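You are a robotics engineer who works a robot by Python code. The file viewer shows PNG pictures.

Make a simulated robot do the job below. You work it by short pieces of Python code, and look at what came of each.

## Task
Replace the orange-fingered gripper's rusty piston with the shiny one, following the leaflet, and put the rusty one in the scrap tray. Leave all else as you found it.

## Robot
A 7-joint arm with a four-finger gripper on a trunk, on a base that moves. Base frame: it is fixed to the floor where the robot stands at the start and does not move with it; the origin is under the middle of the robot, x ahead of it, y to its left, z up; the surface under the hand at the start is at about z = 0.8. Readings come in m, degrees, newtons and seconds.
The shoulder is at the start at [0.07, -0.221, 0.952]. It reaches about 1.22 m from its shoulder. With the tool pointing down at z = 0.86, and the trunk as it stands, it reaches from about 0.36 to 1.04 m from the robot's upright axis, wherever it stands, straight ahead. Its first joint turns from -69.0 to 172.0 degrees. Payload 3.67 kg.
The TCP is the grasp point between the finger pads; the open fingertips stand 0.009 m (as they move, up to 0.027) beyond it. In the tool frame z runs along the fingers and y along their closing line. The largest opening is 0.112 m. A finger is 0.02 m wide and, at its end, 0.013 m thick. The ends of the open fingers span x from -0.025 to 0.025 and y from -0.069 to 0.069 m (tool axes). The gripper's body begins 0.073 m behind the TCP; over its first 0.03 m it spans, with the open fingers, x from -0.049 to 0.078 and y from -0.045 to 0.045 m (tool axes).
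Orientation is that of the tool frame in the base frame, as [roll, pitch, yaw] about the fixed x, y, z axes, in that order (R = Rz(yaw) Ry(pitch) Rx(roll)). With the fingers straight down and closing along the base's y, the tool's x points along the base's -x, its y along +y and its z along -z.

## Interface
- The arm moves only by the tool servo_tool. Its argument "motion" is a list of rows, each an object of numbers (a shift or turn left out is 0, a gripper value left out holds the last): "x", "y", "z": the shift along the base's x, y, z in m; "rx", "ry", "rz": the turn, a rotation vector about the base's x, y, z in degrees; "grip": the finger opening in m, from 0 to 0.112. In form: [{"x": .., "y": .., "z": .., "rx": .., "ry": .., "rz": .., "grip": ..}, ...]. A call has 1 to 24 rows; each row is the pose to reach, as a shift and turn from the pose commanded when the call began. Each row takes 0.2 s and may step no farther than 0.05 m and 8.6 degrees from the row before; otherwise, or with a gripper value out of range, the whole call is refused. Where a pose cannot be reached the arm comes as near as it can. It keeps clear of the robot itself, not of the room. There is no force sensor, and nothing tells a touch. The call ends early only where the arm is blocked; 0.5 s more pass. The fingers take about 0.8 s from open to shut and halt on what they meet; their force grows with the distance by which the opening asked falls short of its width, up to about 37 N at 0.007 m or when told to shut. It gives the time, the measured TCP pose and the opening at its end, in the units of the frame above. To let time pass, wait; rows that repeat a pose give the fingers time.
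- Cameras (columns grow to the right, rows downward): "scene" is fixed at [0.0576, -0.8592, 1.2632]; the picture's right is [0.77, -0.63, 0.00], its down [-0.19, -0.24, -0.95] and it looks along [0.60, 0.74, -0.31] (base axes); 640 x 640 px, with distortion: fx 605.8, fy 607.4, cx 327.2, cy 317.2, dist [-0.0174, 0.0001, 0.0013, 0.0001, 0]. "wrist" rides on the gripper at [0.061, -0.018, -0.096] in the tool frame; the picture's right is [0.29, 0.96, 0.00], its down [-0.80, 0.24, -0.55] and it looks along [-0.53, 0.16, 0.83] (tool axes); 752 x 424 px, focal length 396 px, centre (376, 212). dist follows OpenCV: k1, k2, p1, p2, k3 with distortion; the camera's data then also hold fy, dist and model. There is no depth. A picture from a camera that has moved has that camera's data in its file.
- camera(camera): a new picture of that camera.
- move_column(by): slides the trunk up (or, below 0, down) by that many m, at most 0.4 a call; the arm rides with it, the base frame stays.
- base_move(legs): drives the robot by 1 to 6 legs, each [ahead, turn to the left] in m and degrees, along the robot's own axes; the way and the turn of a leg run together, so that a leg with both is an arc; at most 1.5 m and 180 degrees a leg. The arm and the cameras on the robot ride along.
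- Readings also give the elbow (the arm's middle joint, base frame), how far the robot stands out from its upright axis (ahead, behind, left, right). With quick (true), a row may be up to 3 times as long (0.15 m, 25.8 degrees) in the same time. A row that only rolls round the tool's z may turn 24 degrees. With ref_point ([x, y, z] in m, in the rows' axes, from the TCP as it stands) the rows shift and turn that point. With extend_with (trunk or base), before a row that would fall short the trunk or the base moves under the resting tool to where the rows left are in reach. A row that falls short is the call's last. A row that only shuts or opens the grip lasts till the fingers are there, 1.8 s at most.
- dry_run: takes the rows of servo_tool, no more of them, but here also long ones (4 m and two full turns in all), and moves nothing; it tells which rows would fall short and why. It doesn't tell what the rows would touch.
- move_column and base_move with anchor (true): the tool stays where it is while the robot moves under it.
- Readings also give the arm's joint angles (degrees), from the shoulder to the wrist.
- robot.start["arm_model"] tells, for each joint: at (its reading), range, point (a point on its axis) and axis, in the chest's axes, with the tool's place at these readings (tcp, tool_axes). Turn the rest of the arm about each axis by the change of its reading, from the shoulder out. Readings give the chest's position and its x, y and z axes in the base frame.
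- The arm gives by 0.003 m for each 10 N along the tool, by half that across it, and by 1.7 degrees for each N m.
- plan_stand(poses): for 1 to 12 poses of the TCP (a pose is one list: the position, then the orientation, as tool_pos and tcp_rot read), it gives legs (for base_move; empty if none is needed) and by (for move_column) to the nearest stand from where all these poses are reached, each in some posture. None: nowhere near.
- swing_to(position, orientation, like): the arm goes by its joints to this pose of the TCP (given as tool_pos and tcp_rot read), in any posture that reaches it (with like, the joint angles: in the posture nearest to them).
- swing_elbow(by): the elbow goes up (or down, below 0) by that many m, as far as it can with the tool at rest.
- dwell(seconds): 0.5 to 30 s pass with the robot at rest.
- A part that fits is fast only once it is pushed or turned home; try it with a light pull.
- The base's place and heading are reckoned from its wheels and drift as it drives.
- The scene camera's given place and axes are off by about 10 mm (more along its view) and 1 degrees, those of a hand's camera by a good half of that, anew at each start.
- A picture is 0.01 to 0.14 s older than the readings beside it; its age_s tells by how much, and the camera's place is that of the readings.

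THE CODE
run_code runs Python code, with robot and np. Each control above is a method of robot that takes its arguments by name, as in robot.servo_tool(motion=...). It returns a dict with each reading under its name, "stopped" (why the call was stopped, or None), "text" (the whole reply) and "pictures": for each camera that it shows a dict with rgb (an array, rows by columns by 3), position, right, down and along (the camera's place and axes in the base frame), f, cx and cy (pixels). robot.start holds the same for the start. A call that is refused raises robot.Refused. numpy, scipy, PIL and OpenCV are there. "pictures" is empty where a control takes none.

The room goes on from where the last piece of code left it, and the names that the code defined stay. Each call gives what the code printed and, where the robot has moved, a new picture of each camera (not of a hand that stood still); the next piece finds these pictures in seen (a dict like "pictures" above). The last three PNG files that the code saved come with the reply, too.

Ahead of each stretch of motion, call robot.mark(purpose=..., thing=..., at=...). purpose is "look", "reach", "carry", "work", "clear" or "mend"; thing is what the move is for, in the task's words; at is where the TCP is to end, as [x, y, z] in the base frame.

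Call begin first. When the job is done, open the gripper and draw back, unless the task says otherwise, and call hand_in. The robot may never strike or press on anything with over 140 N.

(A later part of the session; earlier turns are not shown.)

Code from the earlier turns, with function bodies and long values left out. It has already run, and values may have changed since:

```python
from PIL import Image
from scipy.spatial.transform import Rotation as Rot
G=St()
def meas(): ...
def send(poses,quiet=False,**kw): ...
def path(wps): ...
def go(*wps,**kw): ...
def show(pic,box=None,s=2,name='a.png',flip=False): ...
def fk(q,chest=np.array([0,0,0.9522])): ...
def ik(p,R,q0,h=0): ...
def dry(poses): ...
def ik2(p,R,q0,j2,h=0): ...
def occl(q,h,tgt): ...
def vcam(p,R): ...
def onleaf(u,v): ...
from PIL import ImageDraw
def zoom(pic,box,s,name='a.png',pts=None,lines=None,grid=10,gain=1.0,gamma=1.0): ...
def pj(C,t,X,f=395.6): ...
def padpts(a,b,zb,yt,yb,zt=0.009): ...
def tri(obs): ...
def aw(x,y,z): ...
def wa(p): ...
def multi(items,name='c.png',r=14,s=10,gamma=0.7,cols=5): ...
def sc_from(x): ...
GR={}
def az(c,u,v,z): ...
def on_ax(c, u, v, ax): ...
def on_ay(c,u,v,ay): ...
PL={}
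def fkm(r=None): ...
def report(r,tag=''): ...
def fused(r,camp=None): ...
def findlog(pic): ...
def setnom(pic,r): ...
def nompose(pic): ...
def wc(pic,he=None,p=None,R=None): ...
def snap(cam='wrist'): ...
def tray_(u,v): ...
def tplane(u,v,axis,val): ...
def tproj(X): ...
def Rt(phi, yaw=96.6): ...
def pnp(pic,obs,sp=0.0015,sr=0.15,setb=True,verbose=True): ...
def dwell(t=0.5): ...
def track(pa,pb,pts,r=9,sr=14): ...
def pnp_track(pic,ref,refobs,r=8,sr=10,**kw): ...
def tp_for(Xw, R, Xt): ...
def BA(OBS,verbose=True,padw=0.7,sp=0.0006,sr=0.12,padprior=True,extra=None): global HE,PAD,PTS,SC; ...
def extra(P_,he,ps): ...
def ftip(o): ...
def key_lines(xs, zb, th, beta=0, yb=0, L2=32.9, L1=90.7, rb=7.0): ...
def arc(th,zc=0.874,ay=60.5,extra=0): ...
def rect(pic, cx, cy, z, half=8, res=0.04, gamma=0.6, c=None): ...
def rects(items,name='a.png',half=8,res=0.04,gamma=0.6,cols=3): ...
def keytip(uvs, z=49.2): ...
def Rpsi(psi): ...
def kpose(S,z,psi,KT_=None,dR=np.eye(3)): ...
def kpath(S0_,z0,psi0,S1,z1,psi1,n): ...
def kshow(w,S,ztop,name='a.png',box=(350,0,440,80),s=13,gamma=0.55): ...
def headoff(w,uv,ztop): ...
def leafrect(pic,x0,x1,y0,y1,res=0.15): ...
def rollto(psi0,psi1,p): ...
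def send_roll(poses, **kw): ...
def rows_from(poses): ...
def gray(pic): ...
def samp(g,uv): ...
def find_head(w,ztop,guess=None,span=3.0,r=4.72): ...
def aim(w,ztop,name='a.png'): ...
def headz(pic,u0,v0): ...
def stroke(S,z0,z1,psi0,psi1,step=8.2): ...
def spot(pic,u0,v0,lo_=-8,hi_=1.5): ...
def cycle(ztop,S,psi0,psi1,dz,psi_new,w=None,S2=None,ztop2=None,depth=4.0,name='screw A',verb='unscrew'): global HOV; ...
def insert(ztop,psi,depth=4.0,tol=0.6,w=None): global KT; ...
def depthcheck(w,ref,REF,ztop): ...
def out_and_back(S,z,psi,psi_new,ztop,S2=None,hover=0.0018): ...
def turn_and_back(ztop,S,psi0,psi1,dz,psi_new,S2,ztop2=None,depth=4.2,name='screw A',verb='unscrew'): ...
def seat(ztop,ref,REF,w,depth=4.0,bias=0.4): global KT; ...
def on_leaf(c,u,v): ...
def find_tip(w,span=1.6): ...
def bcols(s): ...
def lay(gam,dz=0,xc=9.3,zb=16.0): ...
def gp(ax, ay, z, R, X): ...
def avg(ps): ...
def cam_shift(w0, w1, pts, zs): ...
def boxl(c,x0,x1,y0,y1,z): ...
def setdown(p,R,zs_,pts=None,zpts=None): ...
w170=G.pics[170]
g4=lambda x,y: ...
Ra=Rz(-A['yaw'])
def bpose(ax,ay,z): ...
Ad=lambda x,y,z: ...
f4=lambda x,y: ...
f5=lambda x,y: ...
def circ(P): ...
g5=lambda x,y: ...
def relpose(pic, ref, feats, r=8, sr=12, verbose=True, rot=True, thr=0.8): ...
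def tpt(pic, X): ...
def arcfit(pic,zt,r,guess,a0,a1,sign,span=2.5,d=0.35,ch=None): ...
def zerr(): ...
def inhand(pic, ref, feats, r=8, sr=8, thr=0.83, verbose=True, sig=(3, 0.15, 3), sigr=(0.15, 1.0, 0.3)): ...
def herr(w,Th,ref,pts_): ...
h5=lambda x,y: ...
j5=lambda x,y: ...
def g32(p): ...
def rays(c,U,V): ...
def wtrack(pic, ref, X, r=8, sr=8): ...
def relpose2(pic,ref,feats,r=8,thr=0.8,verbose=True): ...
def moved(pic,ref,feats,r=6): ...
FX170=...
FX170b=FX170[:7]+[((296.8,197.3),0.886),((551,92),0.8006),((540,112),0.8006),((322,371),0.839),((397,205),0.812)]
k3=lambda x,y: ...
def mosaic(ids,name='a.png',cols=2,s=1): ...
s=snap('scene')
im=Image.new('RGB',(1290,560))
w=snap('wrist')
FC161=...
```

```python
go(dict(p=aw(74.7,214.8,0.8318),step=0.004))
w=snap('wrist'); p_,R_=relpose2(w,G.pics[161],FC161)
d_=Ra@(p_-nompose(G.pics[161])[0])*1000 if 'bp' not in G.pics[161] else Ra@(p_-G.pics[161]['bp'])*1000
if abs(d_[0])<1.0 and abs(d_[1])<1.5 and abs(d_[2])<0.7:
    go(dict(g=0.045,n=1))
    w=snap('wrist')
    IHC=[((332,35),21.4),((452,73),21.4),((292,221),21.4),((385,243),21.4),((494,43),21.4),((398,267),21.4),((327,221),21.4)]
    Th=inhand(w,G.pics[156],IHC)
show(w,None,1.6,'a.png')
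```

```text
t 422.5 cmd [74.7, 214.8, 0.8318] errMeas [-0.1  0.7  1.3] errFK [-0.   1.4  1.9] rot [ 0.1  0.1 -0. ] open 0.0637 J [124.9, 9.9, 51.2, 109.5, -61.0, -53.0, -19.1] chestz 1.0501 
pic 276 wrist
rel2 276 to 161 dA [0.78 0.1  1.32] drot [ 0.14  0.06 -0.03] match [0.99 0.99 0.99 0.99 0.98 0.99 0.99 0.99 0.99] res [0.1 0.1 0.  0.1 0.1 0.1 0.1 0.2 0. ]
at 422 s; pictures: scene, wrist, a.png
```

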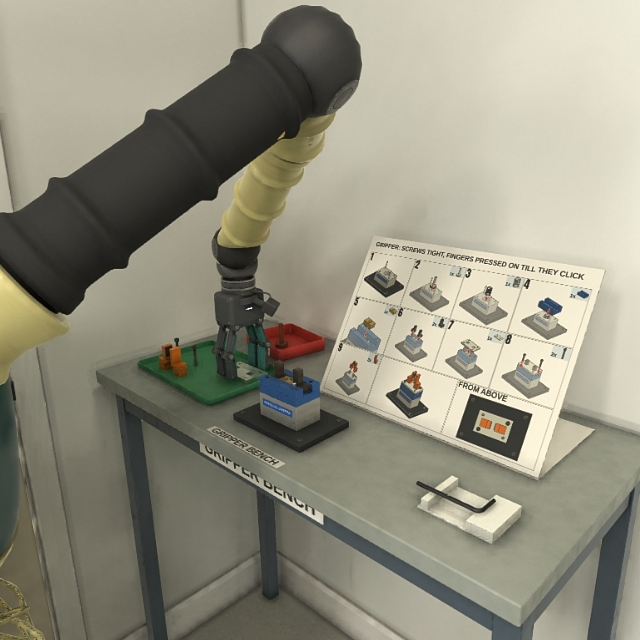

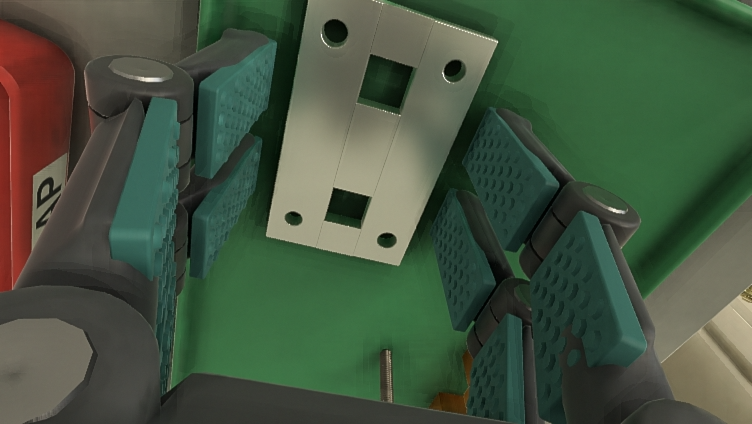

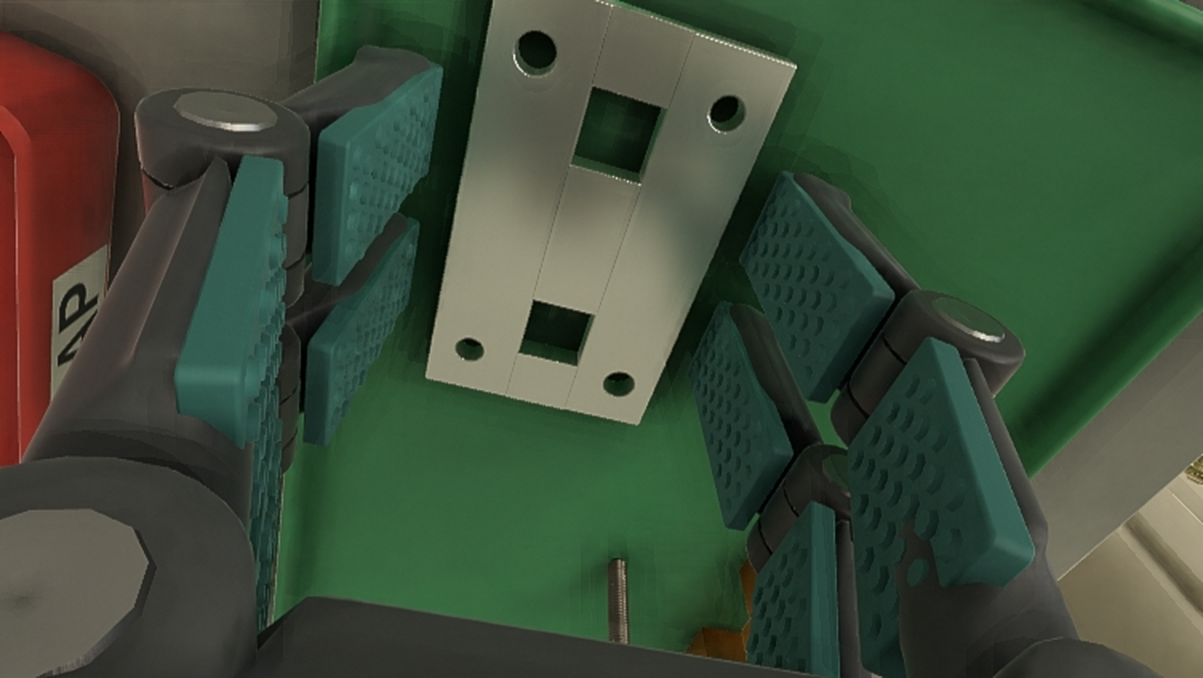

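```python
go(dict(p=aw(74.3,214.8,0.8308),n=1),dict(g=0.045,n=1))
w=snap('wrist')
IHC=[((332,35),21.4),((452,73),21.4),((292,221),21.4),((385,243),21.4),((494,43),21.4),((398,267),21.4),((327,221),21.4)]
Th=inhand(w,G.pics[160],IHC)
Th=inhand(w,G.pics[156],IHC)
show(w,None,1.6,'a.png')
```

```text
t 423.2 cmd [74.3, 214.8, 0.8308] errMeas [0.9 0.4 0.6] errFK [ 0.2 -0.3  2.3] rot [ 0.   0.1 -0. ] open 0.0521 J [124.9, 10.0, 51.1, 109.6, -61.1, -53.0, -19.1] chestz 1.0501 
pic 277 wrist
inhand rot [0.04 0.1  0.02] t [-0.28 -0.02  0.16] match [0.99 0.96 0.97 0.97 0.97 0.98 0.98] res [0.1 0.1 0.1 0.1 0.1 0.2 0.1]
inhand rot [0.03 0.14 0.02] t [-0.3   0.    0.21] match [0.9  0.87 0.78 0.69 0.91 0.93 0.82] res [0.1 0.3 0.1 0.1]
at 423 s; pictures: scene, wrist, a.png
```

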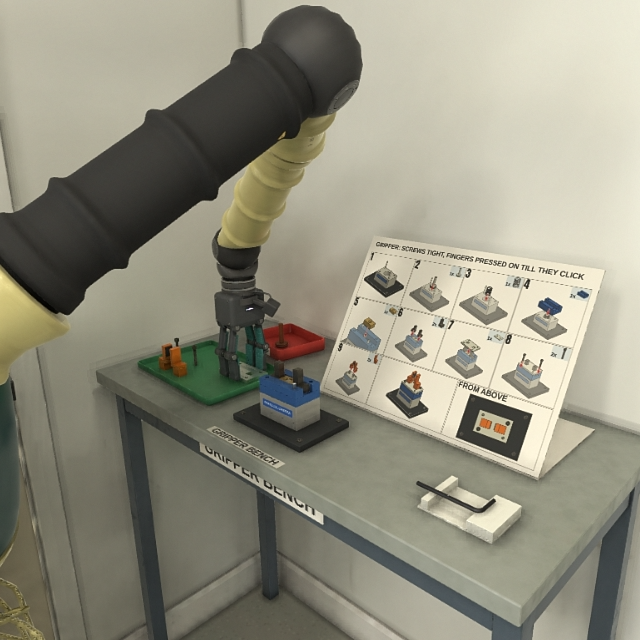

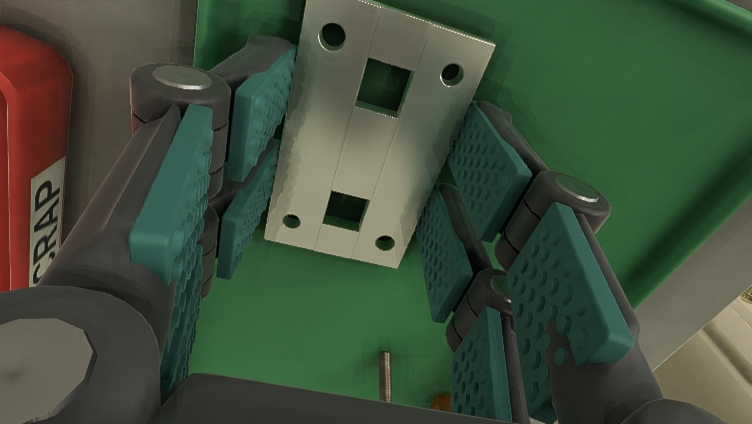

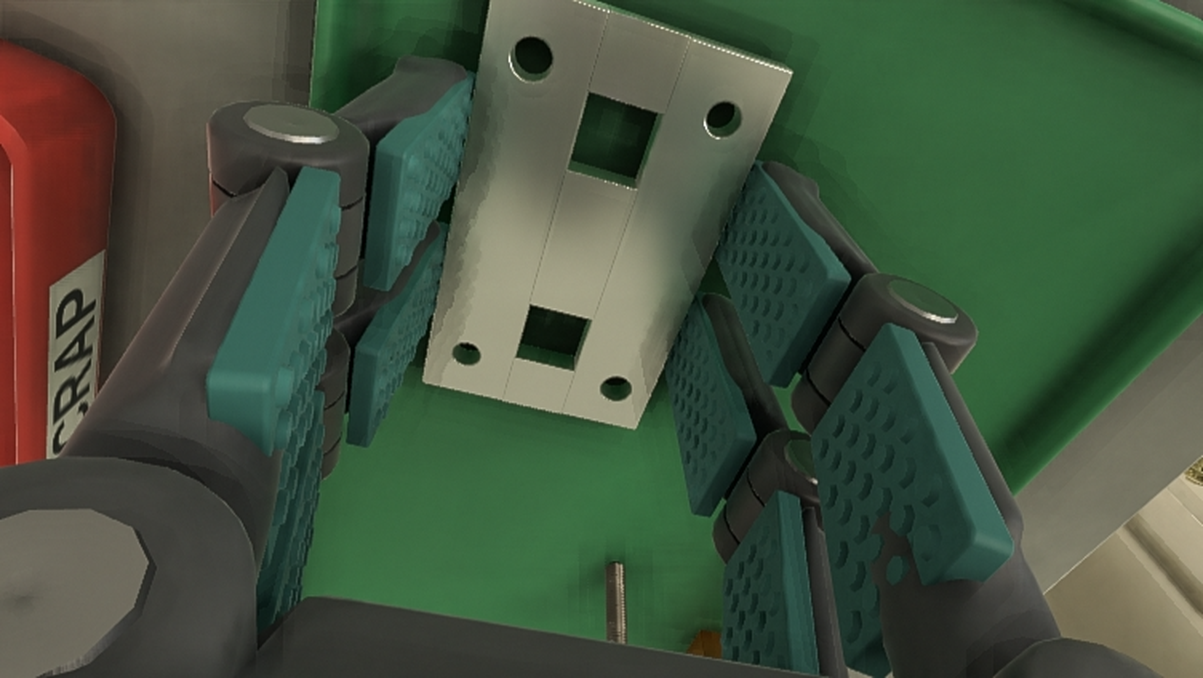

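```python
robot.mark(purpose='carry',thing='cover',at=GR['cov'].tolist())
go(dict(p=aw(74.3,214.8,0.845),step=0.008),dict(p=aw(66,190,0.885)),dict(p=aw(42,122,0.936)),dict(p=aw(24,72,0.946)),dict(p=aw(4,10,0.945)),dict(p=aw(0.4,-0.2,0.942),n=1),dict(p=aw(0.4,-0.2,0.9356),step=0.004))
w=snap('wrist'); 
print(FX170,FX170b)
Th=inhand(w,G.pics[156],IHC)
mosaic([w['id'],156,w170['id'],153],'a.png')
```

```text
t 426.4 cmd [0.4, -0.2, 0.9356] errMeas [ 1.7  0.9 -1.1] errFK [1.2 2.4 0.8] rot [0.2 0.  0. ] open 0.0521 J [139.0, 36.8, 46.0, 125.4, -61.9, -62.7, -30.1] chestz 1.0522 
pic 278 wrist
[((426.5, 74), 0.886), ((433, 17), 0.812), ((131, 94), 0.806), ((144, 108), 0.803), ((98, 56), 0.83), ((91, 49), 0.835), ((372, 290), 0.812), ((551, 92), 0.8006), ((575, 50), 0.8006), ((585, 27), 0.8006), ((540, 112), 0.8006), ((322, 371), 0.839)] [((426.5, 74), 0.886), ((433, 17), 0.812), ((131, 94), 0.806), ((144, 108), 0.803), ((98, 56), 0.83), ((91, 49), 0.835), ((372, 290), 0.812), ((296.8, 197.3), 0.886), ((551, 92), 0.8006), ((540, 112), 0.8006), ((322, 371), 0.839), ((397, 205), 0.812)]
inhand rot [0.05 0.06 0.07] t [-0.21  0.01  0.13] match [0.99 0.91 0.96 0.95 0.95 0.97 0.97] res [0.1 0.3 0.  0.1 0.1 0.1 0.2]
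at 426 s; pictures: scene, wrist, a.png
```

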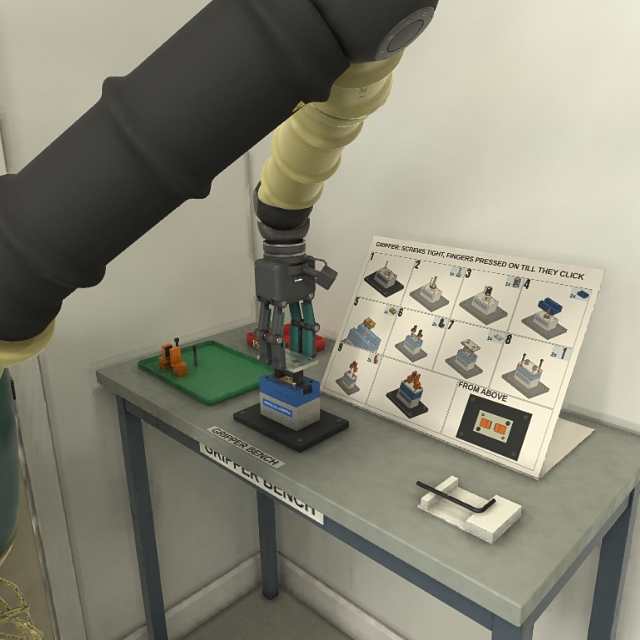

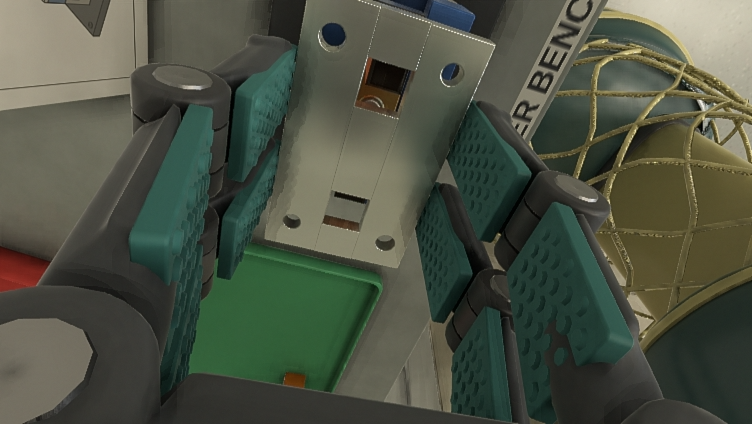

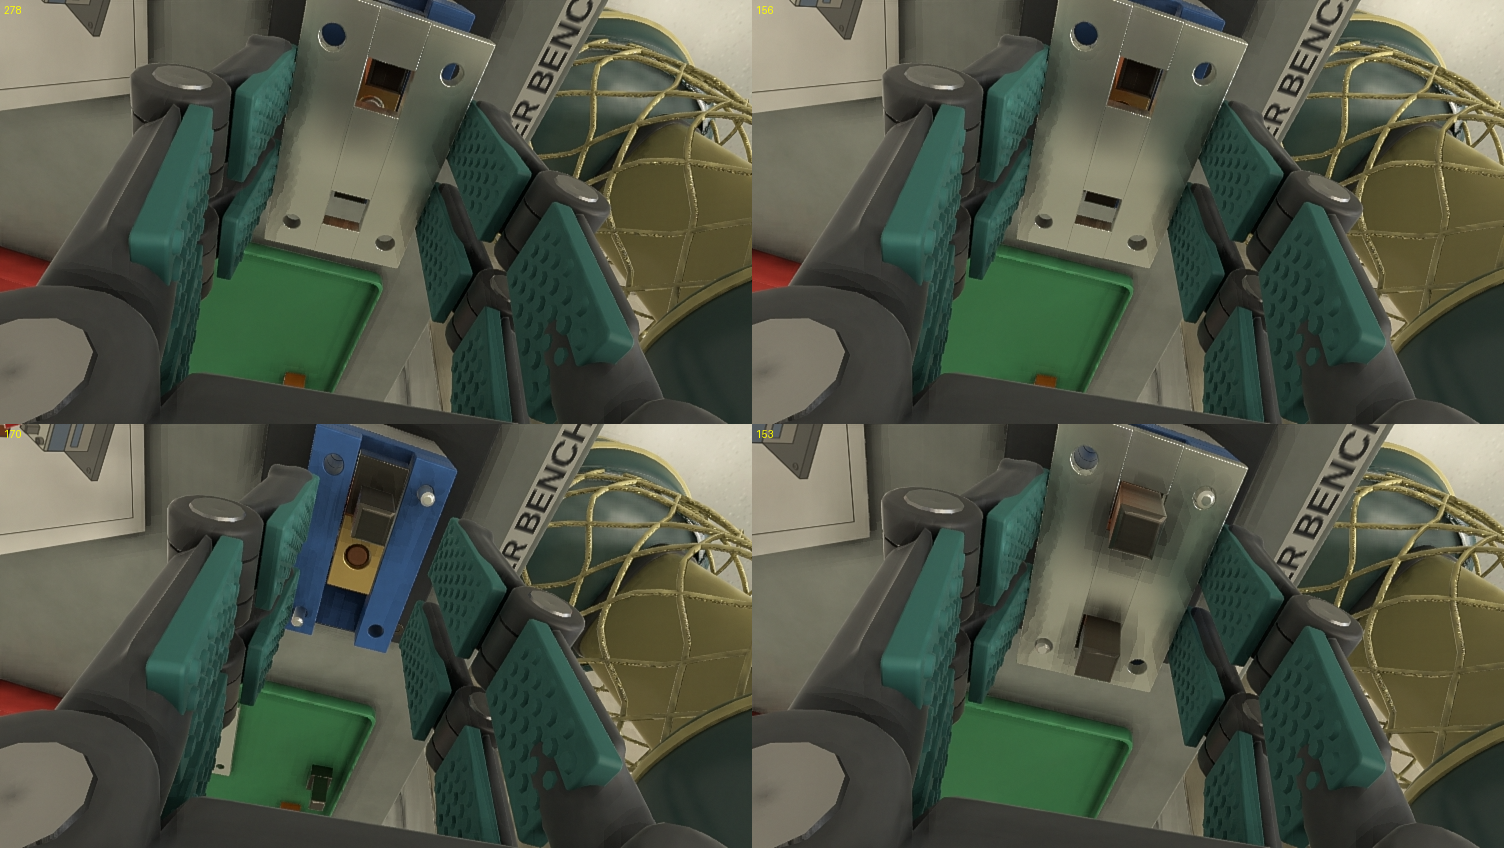

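```python
w278=w; r153=G.pics[153]; r156=G.pics[156]
F153=[((104,98),0.806),((116,113),0.803),((68,53),0.83),((60,46),0.835),((378,318),0.812),((558,95),0.8006),((580,55),0.8006),((592,32),0.8006),((545,112),0.8006),((606,12),0.8006),((371,326),0.806)]
for i in (154,156,278):
    try: relpose2(G.pics[i],r153,F153)
    except Exception as ex: print(i,ex)
zoom(r153,(0,0,752,424),2,'a.png',pts=[f[0] for f in F153],grid=50)
HP=[[32,-17.6,23.9],[32,17.6,23.9],[-32,-17.6,23.9],[-32,17.6,23.9],[0,0,23.9]]
print(herr(w278,Th,r153,HP).round(2))
print(herr(r156,lambda X:X,r153,HP).round(2))
```

```text
rel2 154 to 153 dA [-0.16  0.44  4.88] drot [ 0.02 -0.09  0.01] match [0.93 0.98 0.9  0.99 0.98 0.99 1.   1.   0.99 0.99 0.99] res [0.1 0.1 1.3 2.4 0.1 0.1 0.  0.1 0.1 0.  0.1]
rel2 156 to 153 dA [ 0.97  0.15 28.75] drot [0.24 0.09 0.01] match [0.19 0.22 0.94 0.99 0.96 0.99 1.   1.   0.99 0.72 0.98] res [0.1 0.9 0.3 0.1 0.1 0.2 0.  0.6]
rel2 278 to 153 dA [ 1.38  1.95 29.31] drot [0.25 0.17 0.1 ] match [0.18 0.14 0.92 0.97 0.96 0.99 1.   1.   0.99 0.66 0.97] res [3.6 0.3 1.  0.1 0.1 0.1 0.1 0.9]
[[ 1.32  2.26 29.05]
 [ 1.32  2.24 29.13]
 [ 1.29  2.26 29.26]
 [ 1.29  2.24 29.33]
 [ 1.3   2.25 29.19]]
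[[ 0.94  0.25 28.59]
 [ 0.94  0.24 28.64]
 [ 0.93  0.25 28.85]
 [ 0.93  0.24 28.9 ]
 [ 0.93  0.25 28.74]]
at 426 s; pictures: a.png
```

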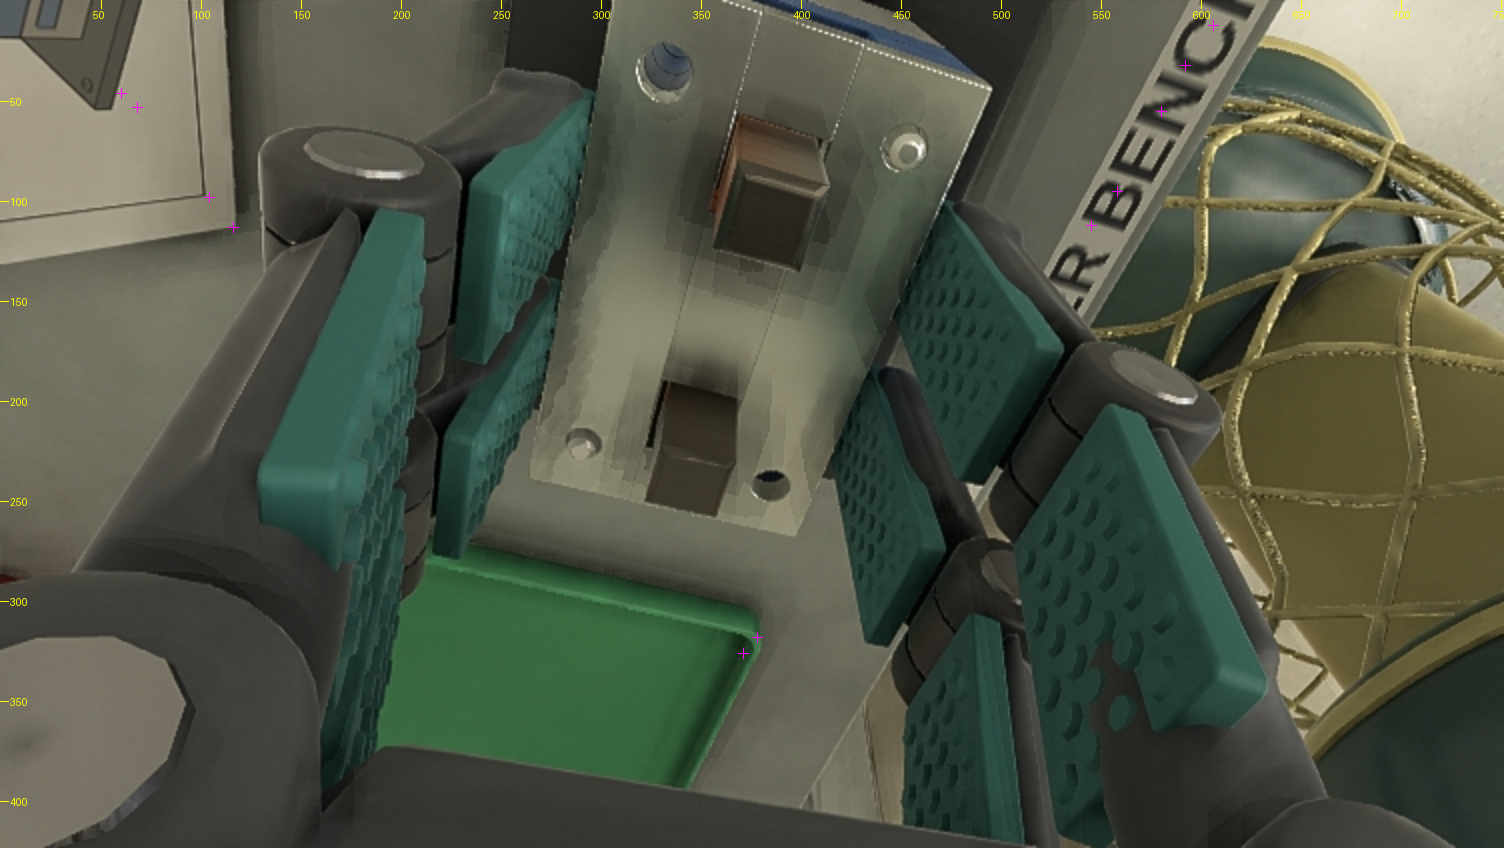

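```python
F153=[((101,97),0.806),((116,113),0.803),((52,52),0.83),((43,42),0.835),((378,318),0.812),((558,95),0.8006),((580,55),0.8006),((592,32),0.8006),((545,112),0.8006),((371,326),0.806)]
relpose2(w278,r153,F153); print(herr(w278,Th,r153,HP).round(2)[-1])
go(dict(p=G.p+Ad(-0.9,-1.7,-2.2),n=2))
w=snap('wrist'); relpose2(w,r153,F153); Th=inhand(w,r156,IHC); print(herr(w,Th,r153,HP).round(2))
show(w,None,1.6,'a.png')
```

```text
rel2 278 to 153 dA [ 1.59  1.64 29.62] drot [0.32 0.19 0.05] match [0.25 0.1  0.97 0.96 0.97 0.99 1.   0.99 0.99 0.96] res [0.2 1.3 0.2 0.1 0.1 0.2 0.1 0.6]
[ 1.51  1.98 29.5 ]
 t 427.1 cmd [-0.5, -1.9, 0.9334] errMeas [1.  0.2 0.5] errFK [0.2 1.7 0.3] rot [ 0.1  0.1 -0. ] open 0.0521 J [139.0, 37.0, 45.7, 125.7, -62.2, -62.6, -30.0] chestz 1.0522 
pic 279 wrist
rel2 279 to 153 dA [ 0.22 -0.42 27.54] drot [0.3  0.12 0.03] match [0.26 0.29 0.98 0.97 0.98 0.99 1.   1.   0.99 0.98] res [0.2 1.  0.3 0.1 0.1 0.2 0.1 0.7]
inhand rot [0.03 0.07 0.06] t [-0.24  0.    0.16] match [0.99 0.86 0.96 0.95 0.94 0.97 0.97] res [0.1 0.1 0.  0.1 0.1 0.1 0.1]
[[ 0.14 -0.07 27.23]
 [ 0.14 -0.05 27.29]
 [ 0.18 -0.07 27.48]
 [ 0.18 -0.05 27.54]
 [ 0.16 -0.06 27.39]]
at 427 s; pictures: scene, wrist, a.png
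```

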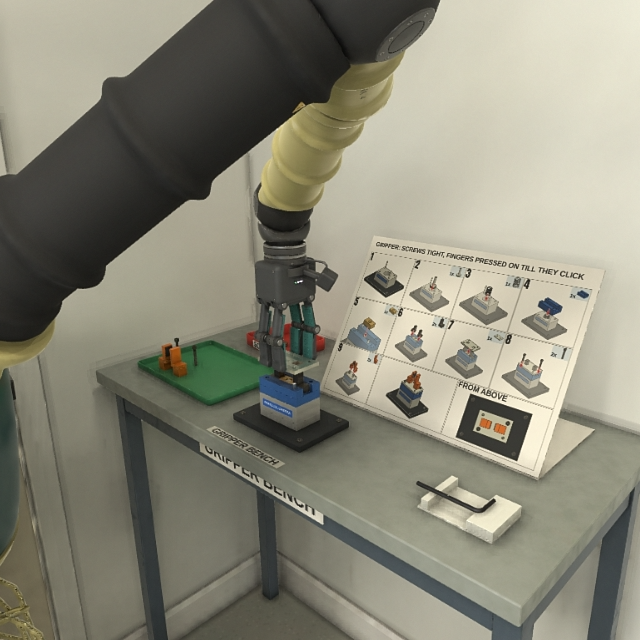

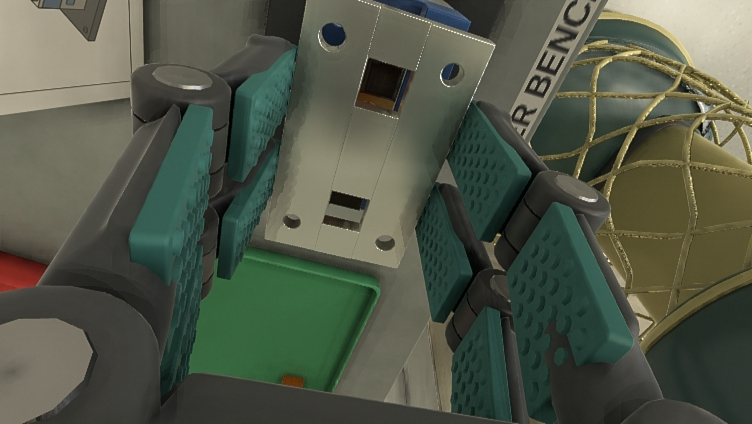

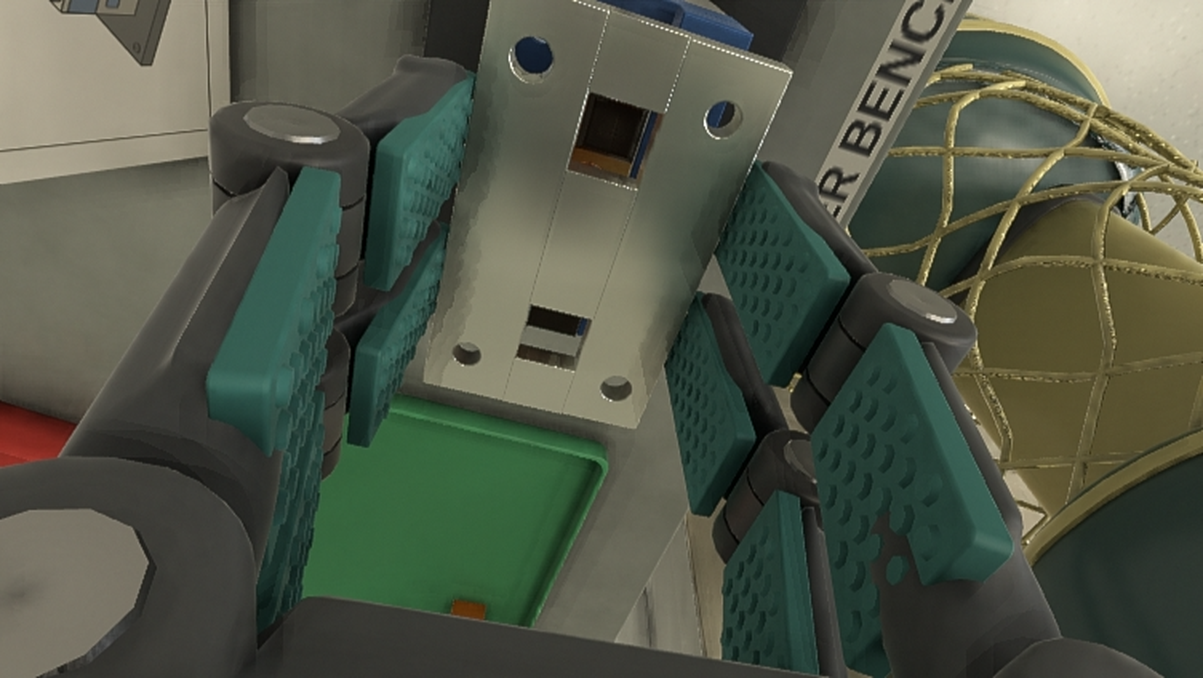

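```python
def chk_cov():
    global w,Th
    w=snap('wrist'); relpose2(w,r153,F153,verbose=False); Th=inhand(w,r156,IHC); e_=herr(w,Th,r153,HP); print(e_.round(2).tolist(),np.round(zerr(),1)); return e_
go(dict(p=G.p+Ad(0,0,-7),step=0.0018))
e_=chk_cov()
if e_[:,2].max()<22 and np.ptp(e_[:,2])<1.2:
    go(dict(p=G.p+Ad(-0.6*e_[-1,0],-0.6*e_[-1,1],-(e_[-1,2]-9.0)),step=0.003))
    e_=chk_cov()
show(w,None,1.6,'a.png')
```

```text
t 428.2 cmd [-0.5, -1.9, 0.9264] errMeas [ 1.  -0.6  0.6] errFK [0.8 1.  1.7] rot [0.1 0.1 0. ] open 0.0521 J [138.7, 36.9, 45.3, 125.8, -62.7, -62.0, -29.9] chestz 1.0522 
pic 280 wrist
inhand rot [0.02 0.14 0.05] t [-0.22 -0.02  0.09] match [0.64 0.85 0.96 0.95 0.94 0.96 0.88] res [0.1 0.  0.1 0.1 0.1 0.1]
[[0.04, -0.91, 21.07], [0.04, -0.9, 21.12], [0.05, -0.91, 21.18], [0.05, -0.9, 21.22], [0.04, -0.9, 21.15]] [0.6 1.7]
 t 429.5 cmd [-0.5246, -1.3577, 0.9143] errMeas [0.7 0.6 0. ] errFK [0.7 0.8 0.2] rot [0.1 0.1 0. ] open 0.0521 J [137.9, 36.4, 44.5, 126.1, -63.8, -60.7, -29.3] chestz 1.0522 
pic 281 wrist
inhand rot [0.   0.17 0.03] t [-0.24  0.    0.14] match [0.54 0.78 0.75 0.57 0.93 0.95 0.58] res [0. 0.]
[[0.36, -0.26, 8.43], [0.36, -0.24, 8.47], [0.41, -0.26, 8.53], [0.41, -0.24, 8.57], [0.39, -0.25, 8.5]] [0.  0.2]
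at 430 s; pictures: scene, wrist, a.png
```

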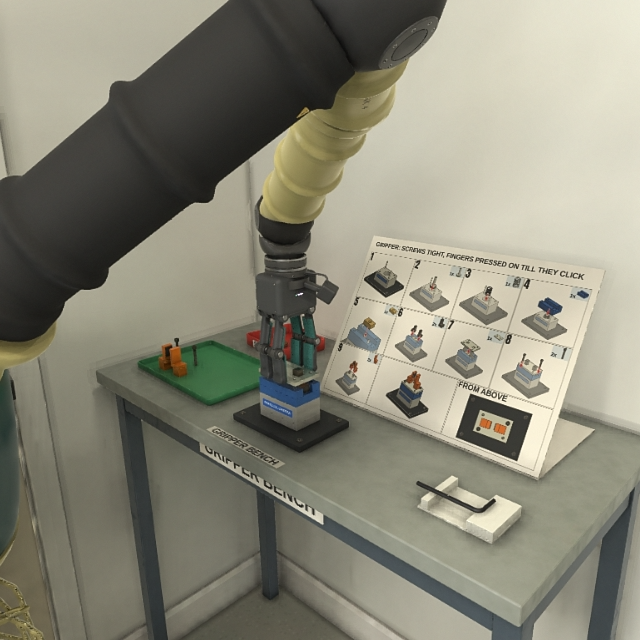

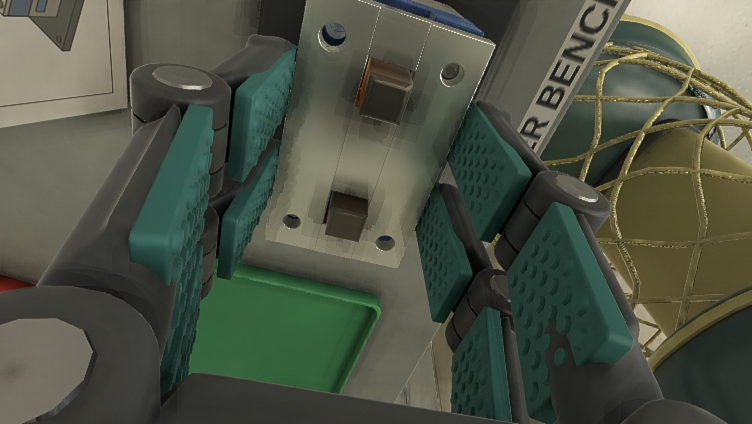

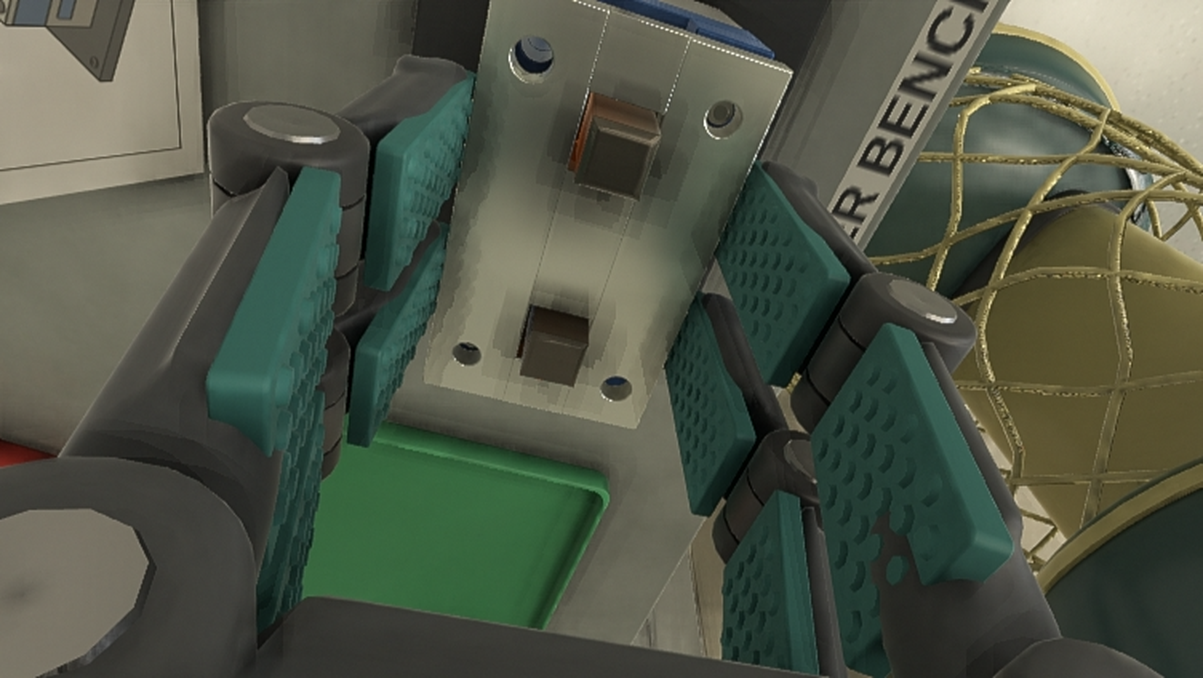

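```python
go(dict(p=G.p+Ad(-0.25,0.3,-4.5),step=0.0016))
e_=chk_cov()
if e_[:,2].max()<5.3 and np.ptp(e_[:,2])<1.0:
    go(dict(p=G.p+Ad(-0.5*e_[-1,0],-0.5*e_[-1,1],-(e_[-1,2]+0.6)),step=0.0018))
    e_=chk_cov(); inhand(w,r153,IHC)
mosaic([w['id'],153],'a.png',s=1.2)
```

```text
t 430.4 cmd [-0.7746, -1.0577, 0.9098] errMeas [ 0.4 -0.4  1. ] errFK [-0.6  1.7  0.4] rot [ 0.1  0.1 -0. ] open 0.0521 J [137.7, 36.2, 44.3, 126.4, -64.2, -60.2, -28.8] chestz 1.0522 
pic 282 wrist
inhand rot [ 0.04  0.33 -0.03] t [-0.22 -0.05 -0.05] match [0.58 0.4  0.83 0.52 0.93 0.95 0.45] res [0.1 0.  0.1]
[[-0.52, 0.33, 4.93], [-0.52, 0.32, 4.87], [-0.53, 0.33, 4.75], [-0.53, 0.32, 4.69], [-0.53, 0.32, 4.81]] [1.  0.4]
 t 431.5 cmd [-0.512, -1.2202, 0.9043] errMeas [0.7 0.  1.3] errFK [0.6 0.8 1. ] rot [ 0.1  0.1 -0.1] open 0.0521 J [137.1, 36.3, 44.3, 126.3, -64.8, -60.1, -28.6] chestz 1.0525 
pic 283 wrist
inhand rot [0.   0.16 0.04] t [-0.22 -0.    0.13] match [0.64 0.53 0.49 0.5  0.9  0.95 0.55] res [0. 0.]
[[-0.32, 0.35, -0.03], [-0.32, 0.38, -0.02], [-0.27, 0.35, -0.1], [-0.27, 0.38, -0.09], [-0.29, 0.36, -0.06]] [1.3 1. ]
inhand rot [-0.02 -0.02  0.03] t [-0.1  -0.13  0.04] match [0.61 0.95 0.91 0.94 0.96 0.97 0.73] res [0.9 0.2 0.2 0.7 0.2]
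at 431 s; pictures: scene, wrist, a.png
```

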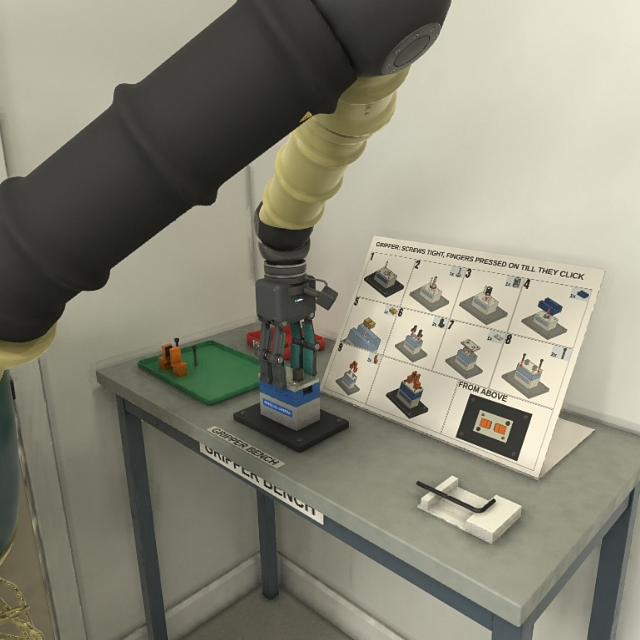

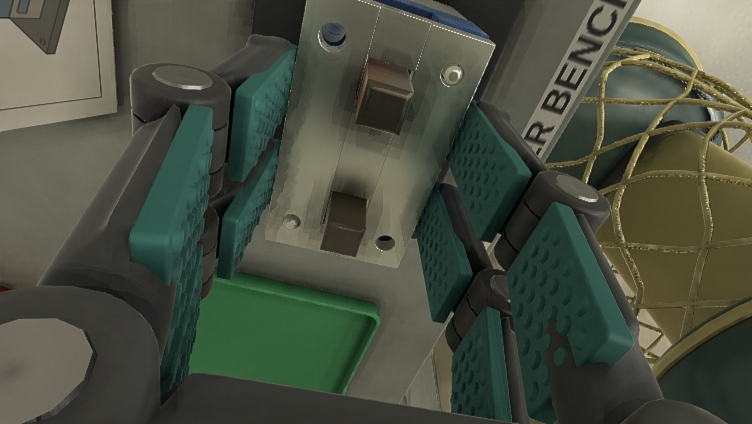

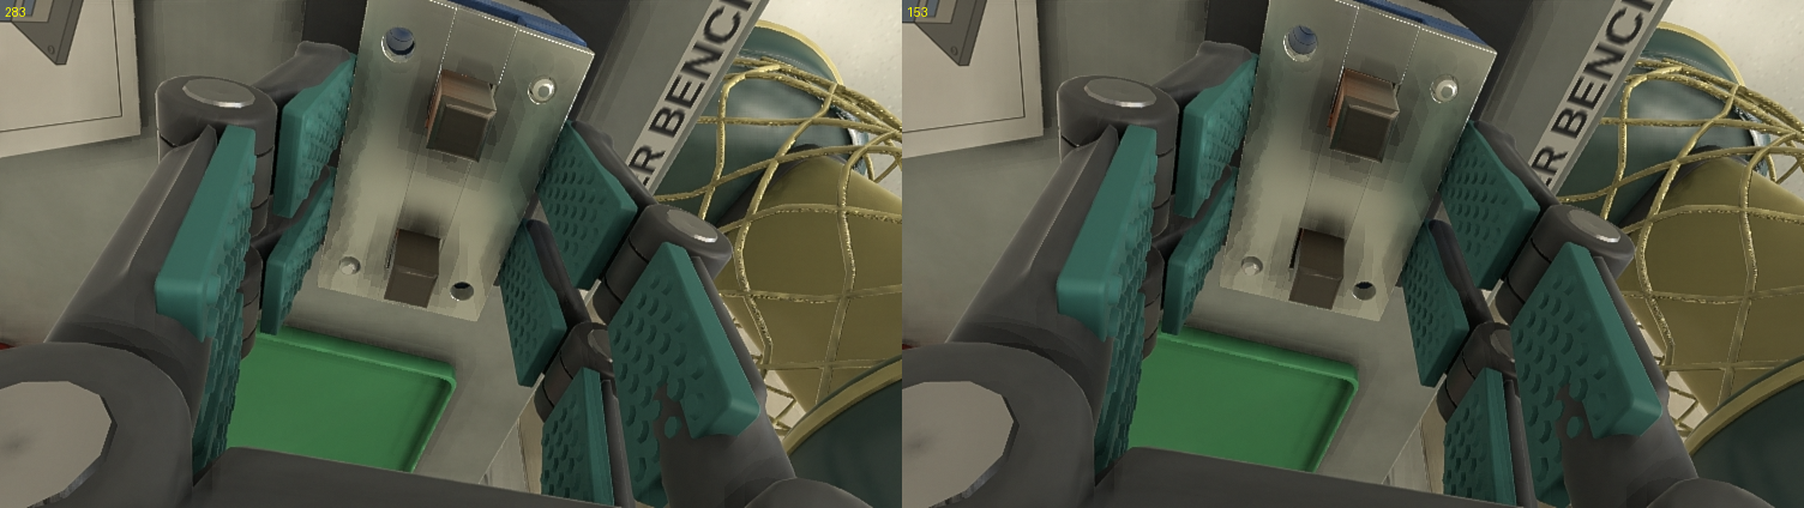

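```python
w283=w
rects([(w283,17.7,-32.1,0.884),(w283,-17.6,-32,0.884),(w283,-17.6,32,0.884),(w283,17.6,32,0.884),(r153,17.7,-32.1,0.884),(r153,-17.6,-32,0.884),(r153,-17.6,32,0.884),(r153,17.6,32,0.884)],'a.png',half=7,res=0.04,cols=4)
mosaic([116,117,119,139,142,143,147,148],'b.png')
for i in (116,117,118,119,137,138,139,140,141,142,143,144,145,146,147,148):
    pc=G.pics[i]
    try:
        p_,R_=nompose(pc); print(i,wa(p_).round(4),Rot.from_matrix(R_).as_euler('xyz',degrees=True).round(1))
    except Exception as ex: print(i,'scene')
```

```text
116 [-30.6967  45.3402   0.9126] [-180.    -0.   -38.5]
117 [-30.9644  46.4324   0.9238] [-180.    -0.   -38.6]
118 [-30.109   45.509    0.9228] [180.    0.  -38.4]
119 [-30.5051  45.4642   0.961 ] [-180.     0.   -38.6]
137 [ 20.4693 393.6087   0.866 ] [179.9  -0.1 -38.6]
138 [ 21.7282 395.2439   0.8661] [179.9  -0.1 -38.6]
139 [ 21.8274 394.9319   0.866 ] [180.   -0.  -38.6]
140 [ 36.1225 -32.402    0.9265] [ 179.8   -0.1 -173.4]
141 [ 35.7396 -31.1537   0.9124] [ 179.8   -0.1 -173.3]
142 [ 36.2787 -31.0936   0.9126] [ 179.8   -0.1 -173.3]
143 [ 36.4233 -31.1237   0.9612] [ 179.8   -0.1 -173.3]
144 [ 36.1    -31.4      0.9608] [-180.     0.  -173.4]
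145 [ 53.5929 317.9801   0.8686] [ 179.9   -0.1 -173.3]
146 [ 53.3193 318.2369   0.865 ] [ 179.8   -0.2 -173.3]
147 [ 53.0888 318.4795   0.8655] [ 179.8   -0.2 -173.3]
148 [ 53.7491 317.8154   0.8648] [-179.9    0.1 -173.4]
at 431 s; pictures: a.png, b.png
```

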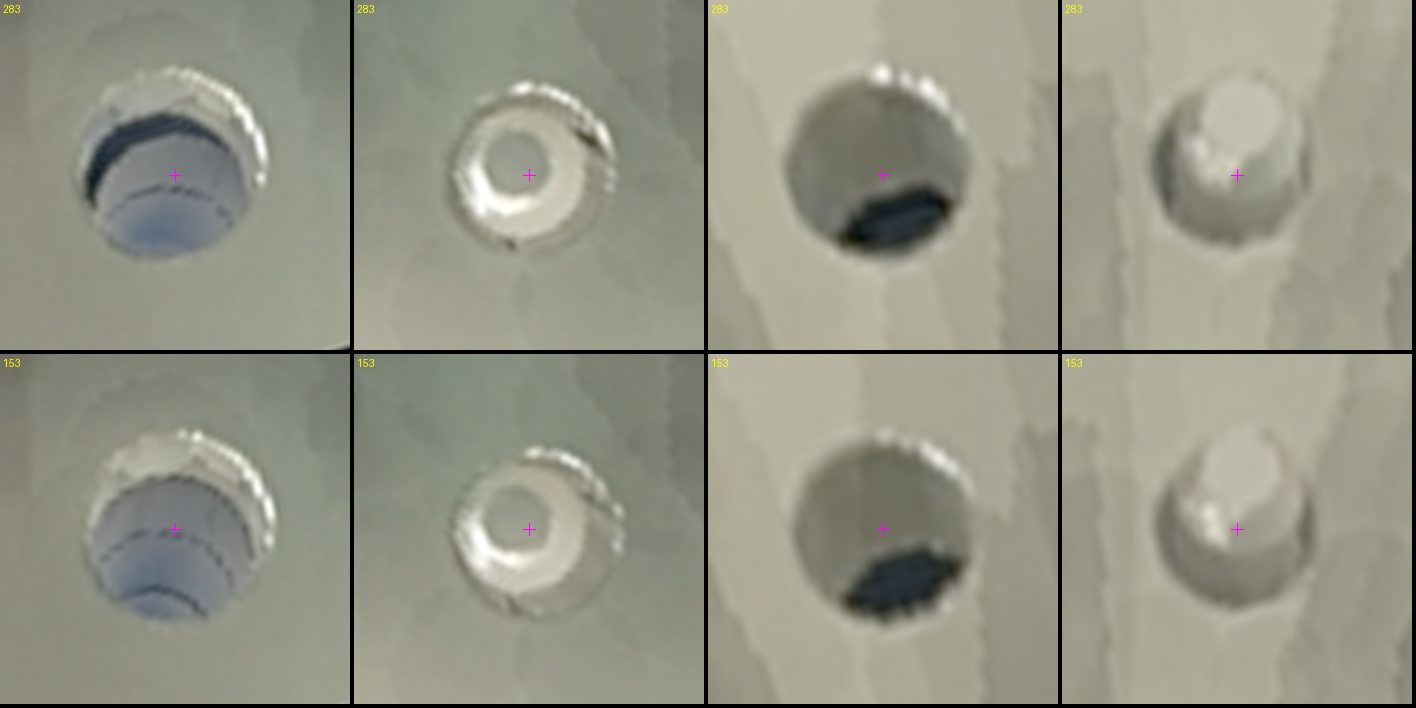

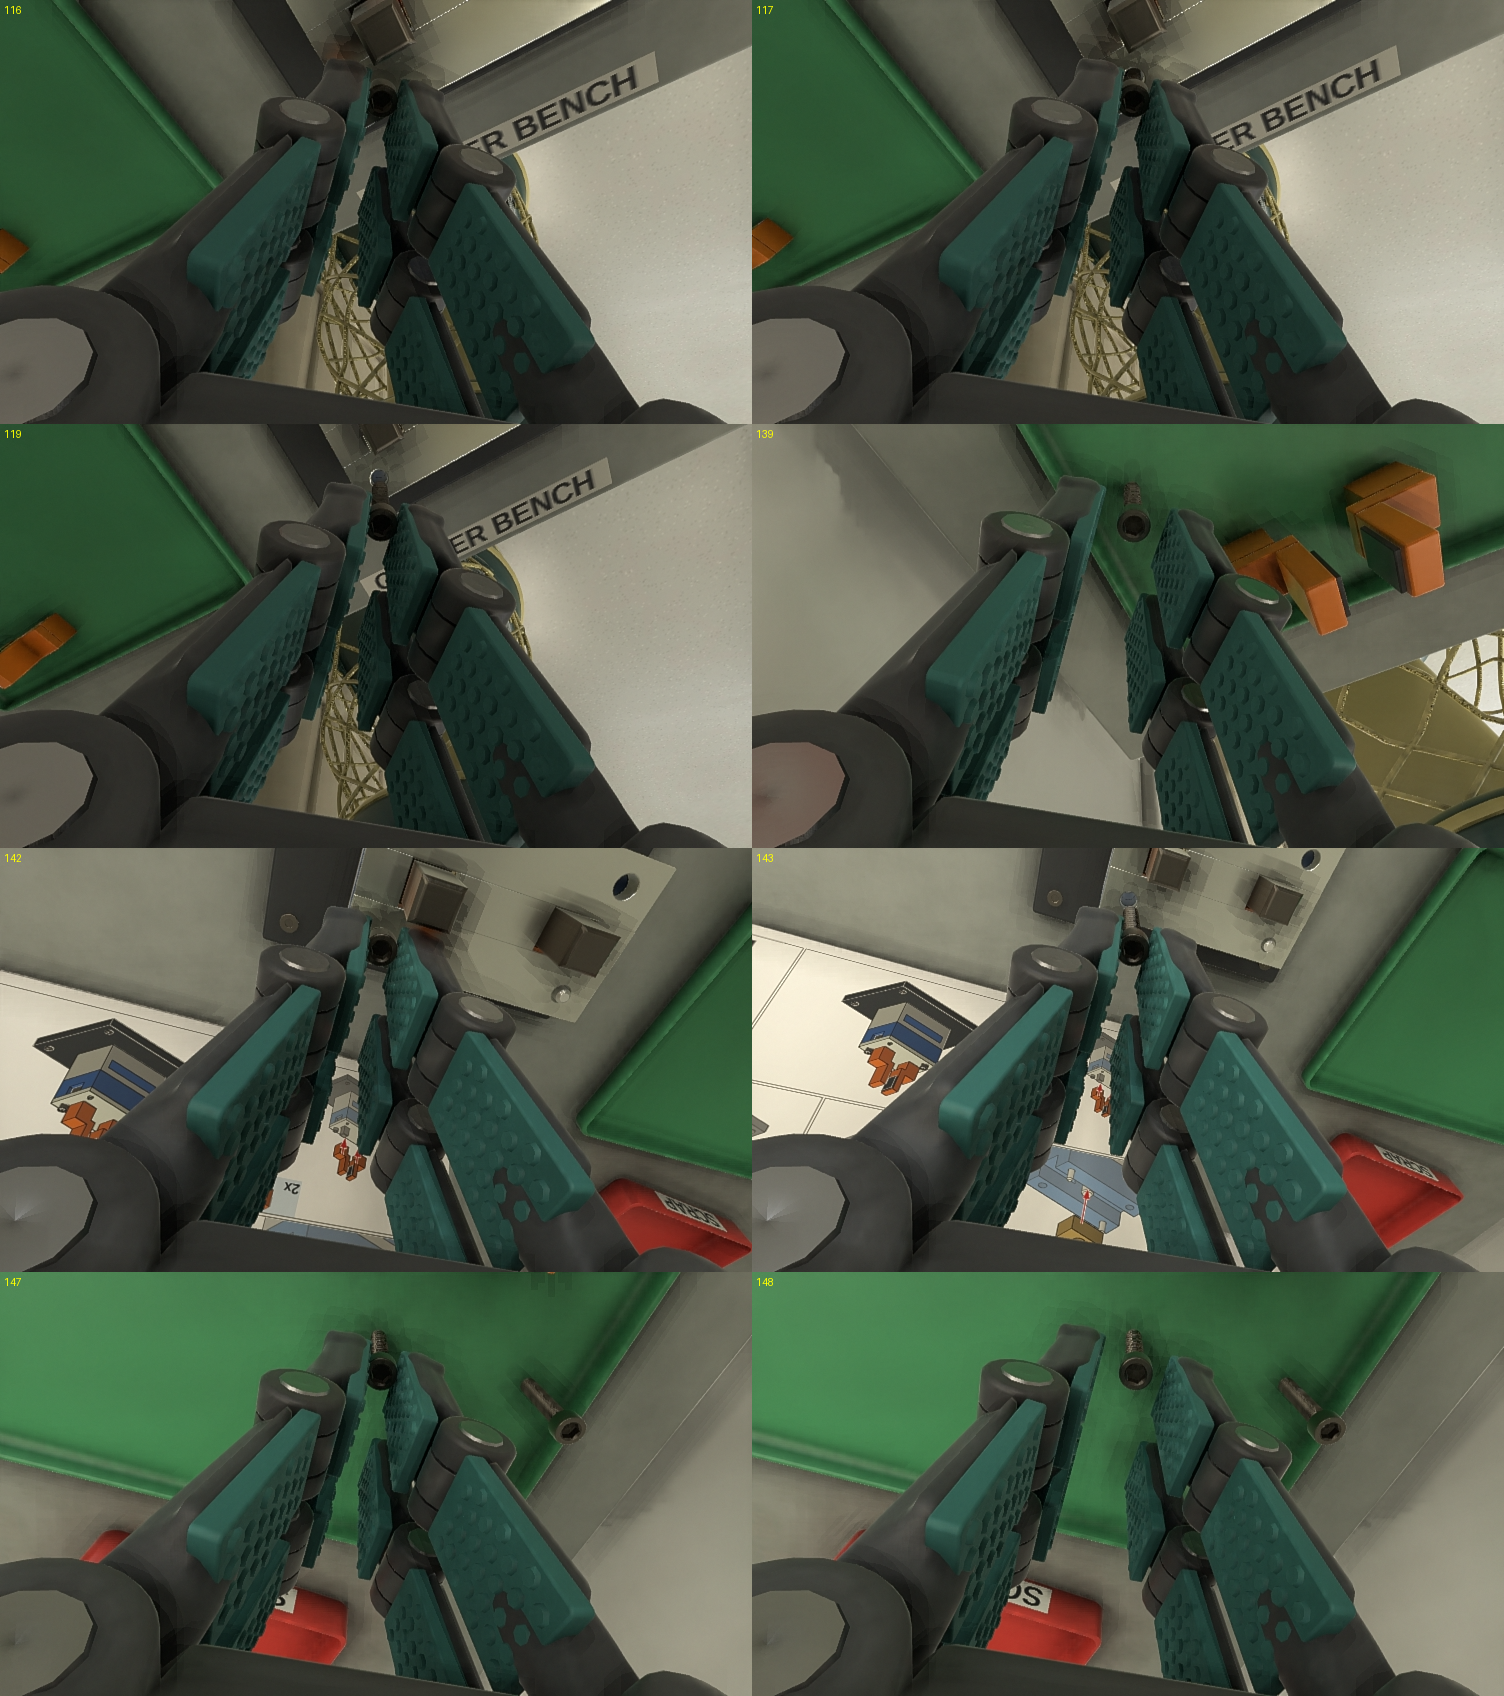

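```python
go(dict(p=G.p+Ad(0.6,-0.7,0.6),n=1),dict(p=G.p+Ad(0.6,-0.7,0.2),n=1))
e_=chk_cov()
rects([(w,17.7,-32.1,0.884),(w,-17.6,-32,0.884),(w,-17.6,32,0.884),(w,17.6,32,0.884),(r153,17.7,-32.1,0.884),(r153,-17.6,-32,0.884),(r153,-17.6,32,0.884),(r153,17.6,32,0.884)],'a.png',half=7,res=0.04,cols=4)
zoom(G.pics[143],(350,30,420,130),8,'b.png',gamma=0.6); zoom(G.pics[119],(350,30,420,130),8,'c.png',gamma=0.6)
```

```text
t 431.9 cmd [0.088, -1.9202, 0.9045] errMeas [1.7 0.4 1.4] errFK [-0.   1.5  0.8] rot [0.1 0.1 0.1] open 0.0521 J [137.1, 36.3, 44.3, 126.3, -64.8, -60.1, -28.8] chestz 1.0524 
pic 284 wrist
inhand rot [0.   0.16 0.04] t [-0.21 -0.    0.13] match [0.7  0.55 0.63 0.51 0.91 0.95 0.53] res [0. 0.]
[[0.45, -0.33, -0.05], [0.45, -0.31, -0.03], [0.49, -0.33, -0.1], [0.49, -0.31, -0.08], [0.47, -0.32, -0.07]] [1.4 0.8]
at 432 s; pictures: scene, wrist, a.png, b.png, c.png
```

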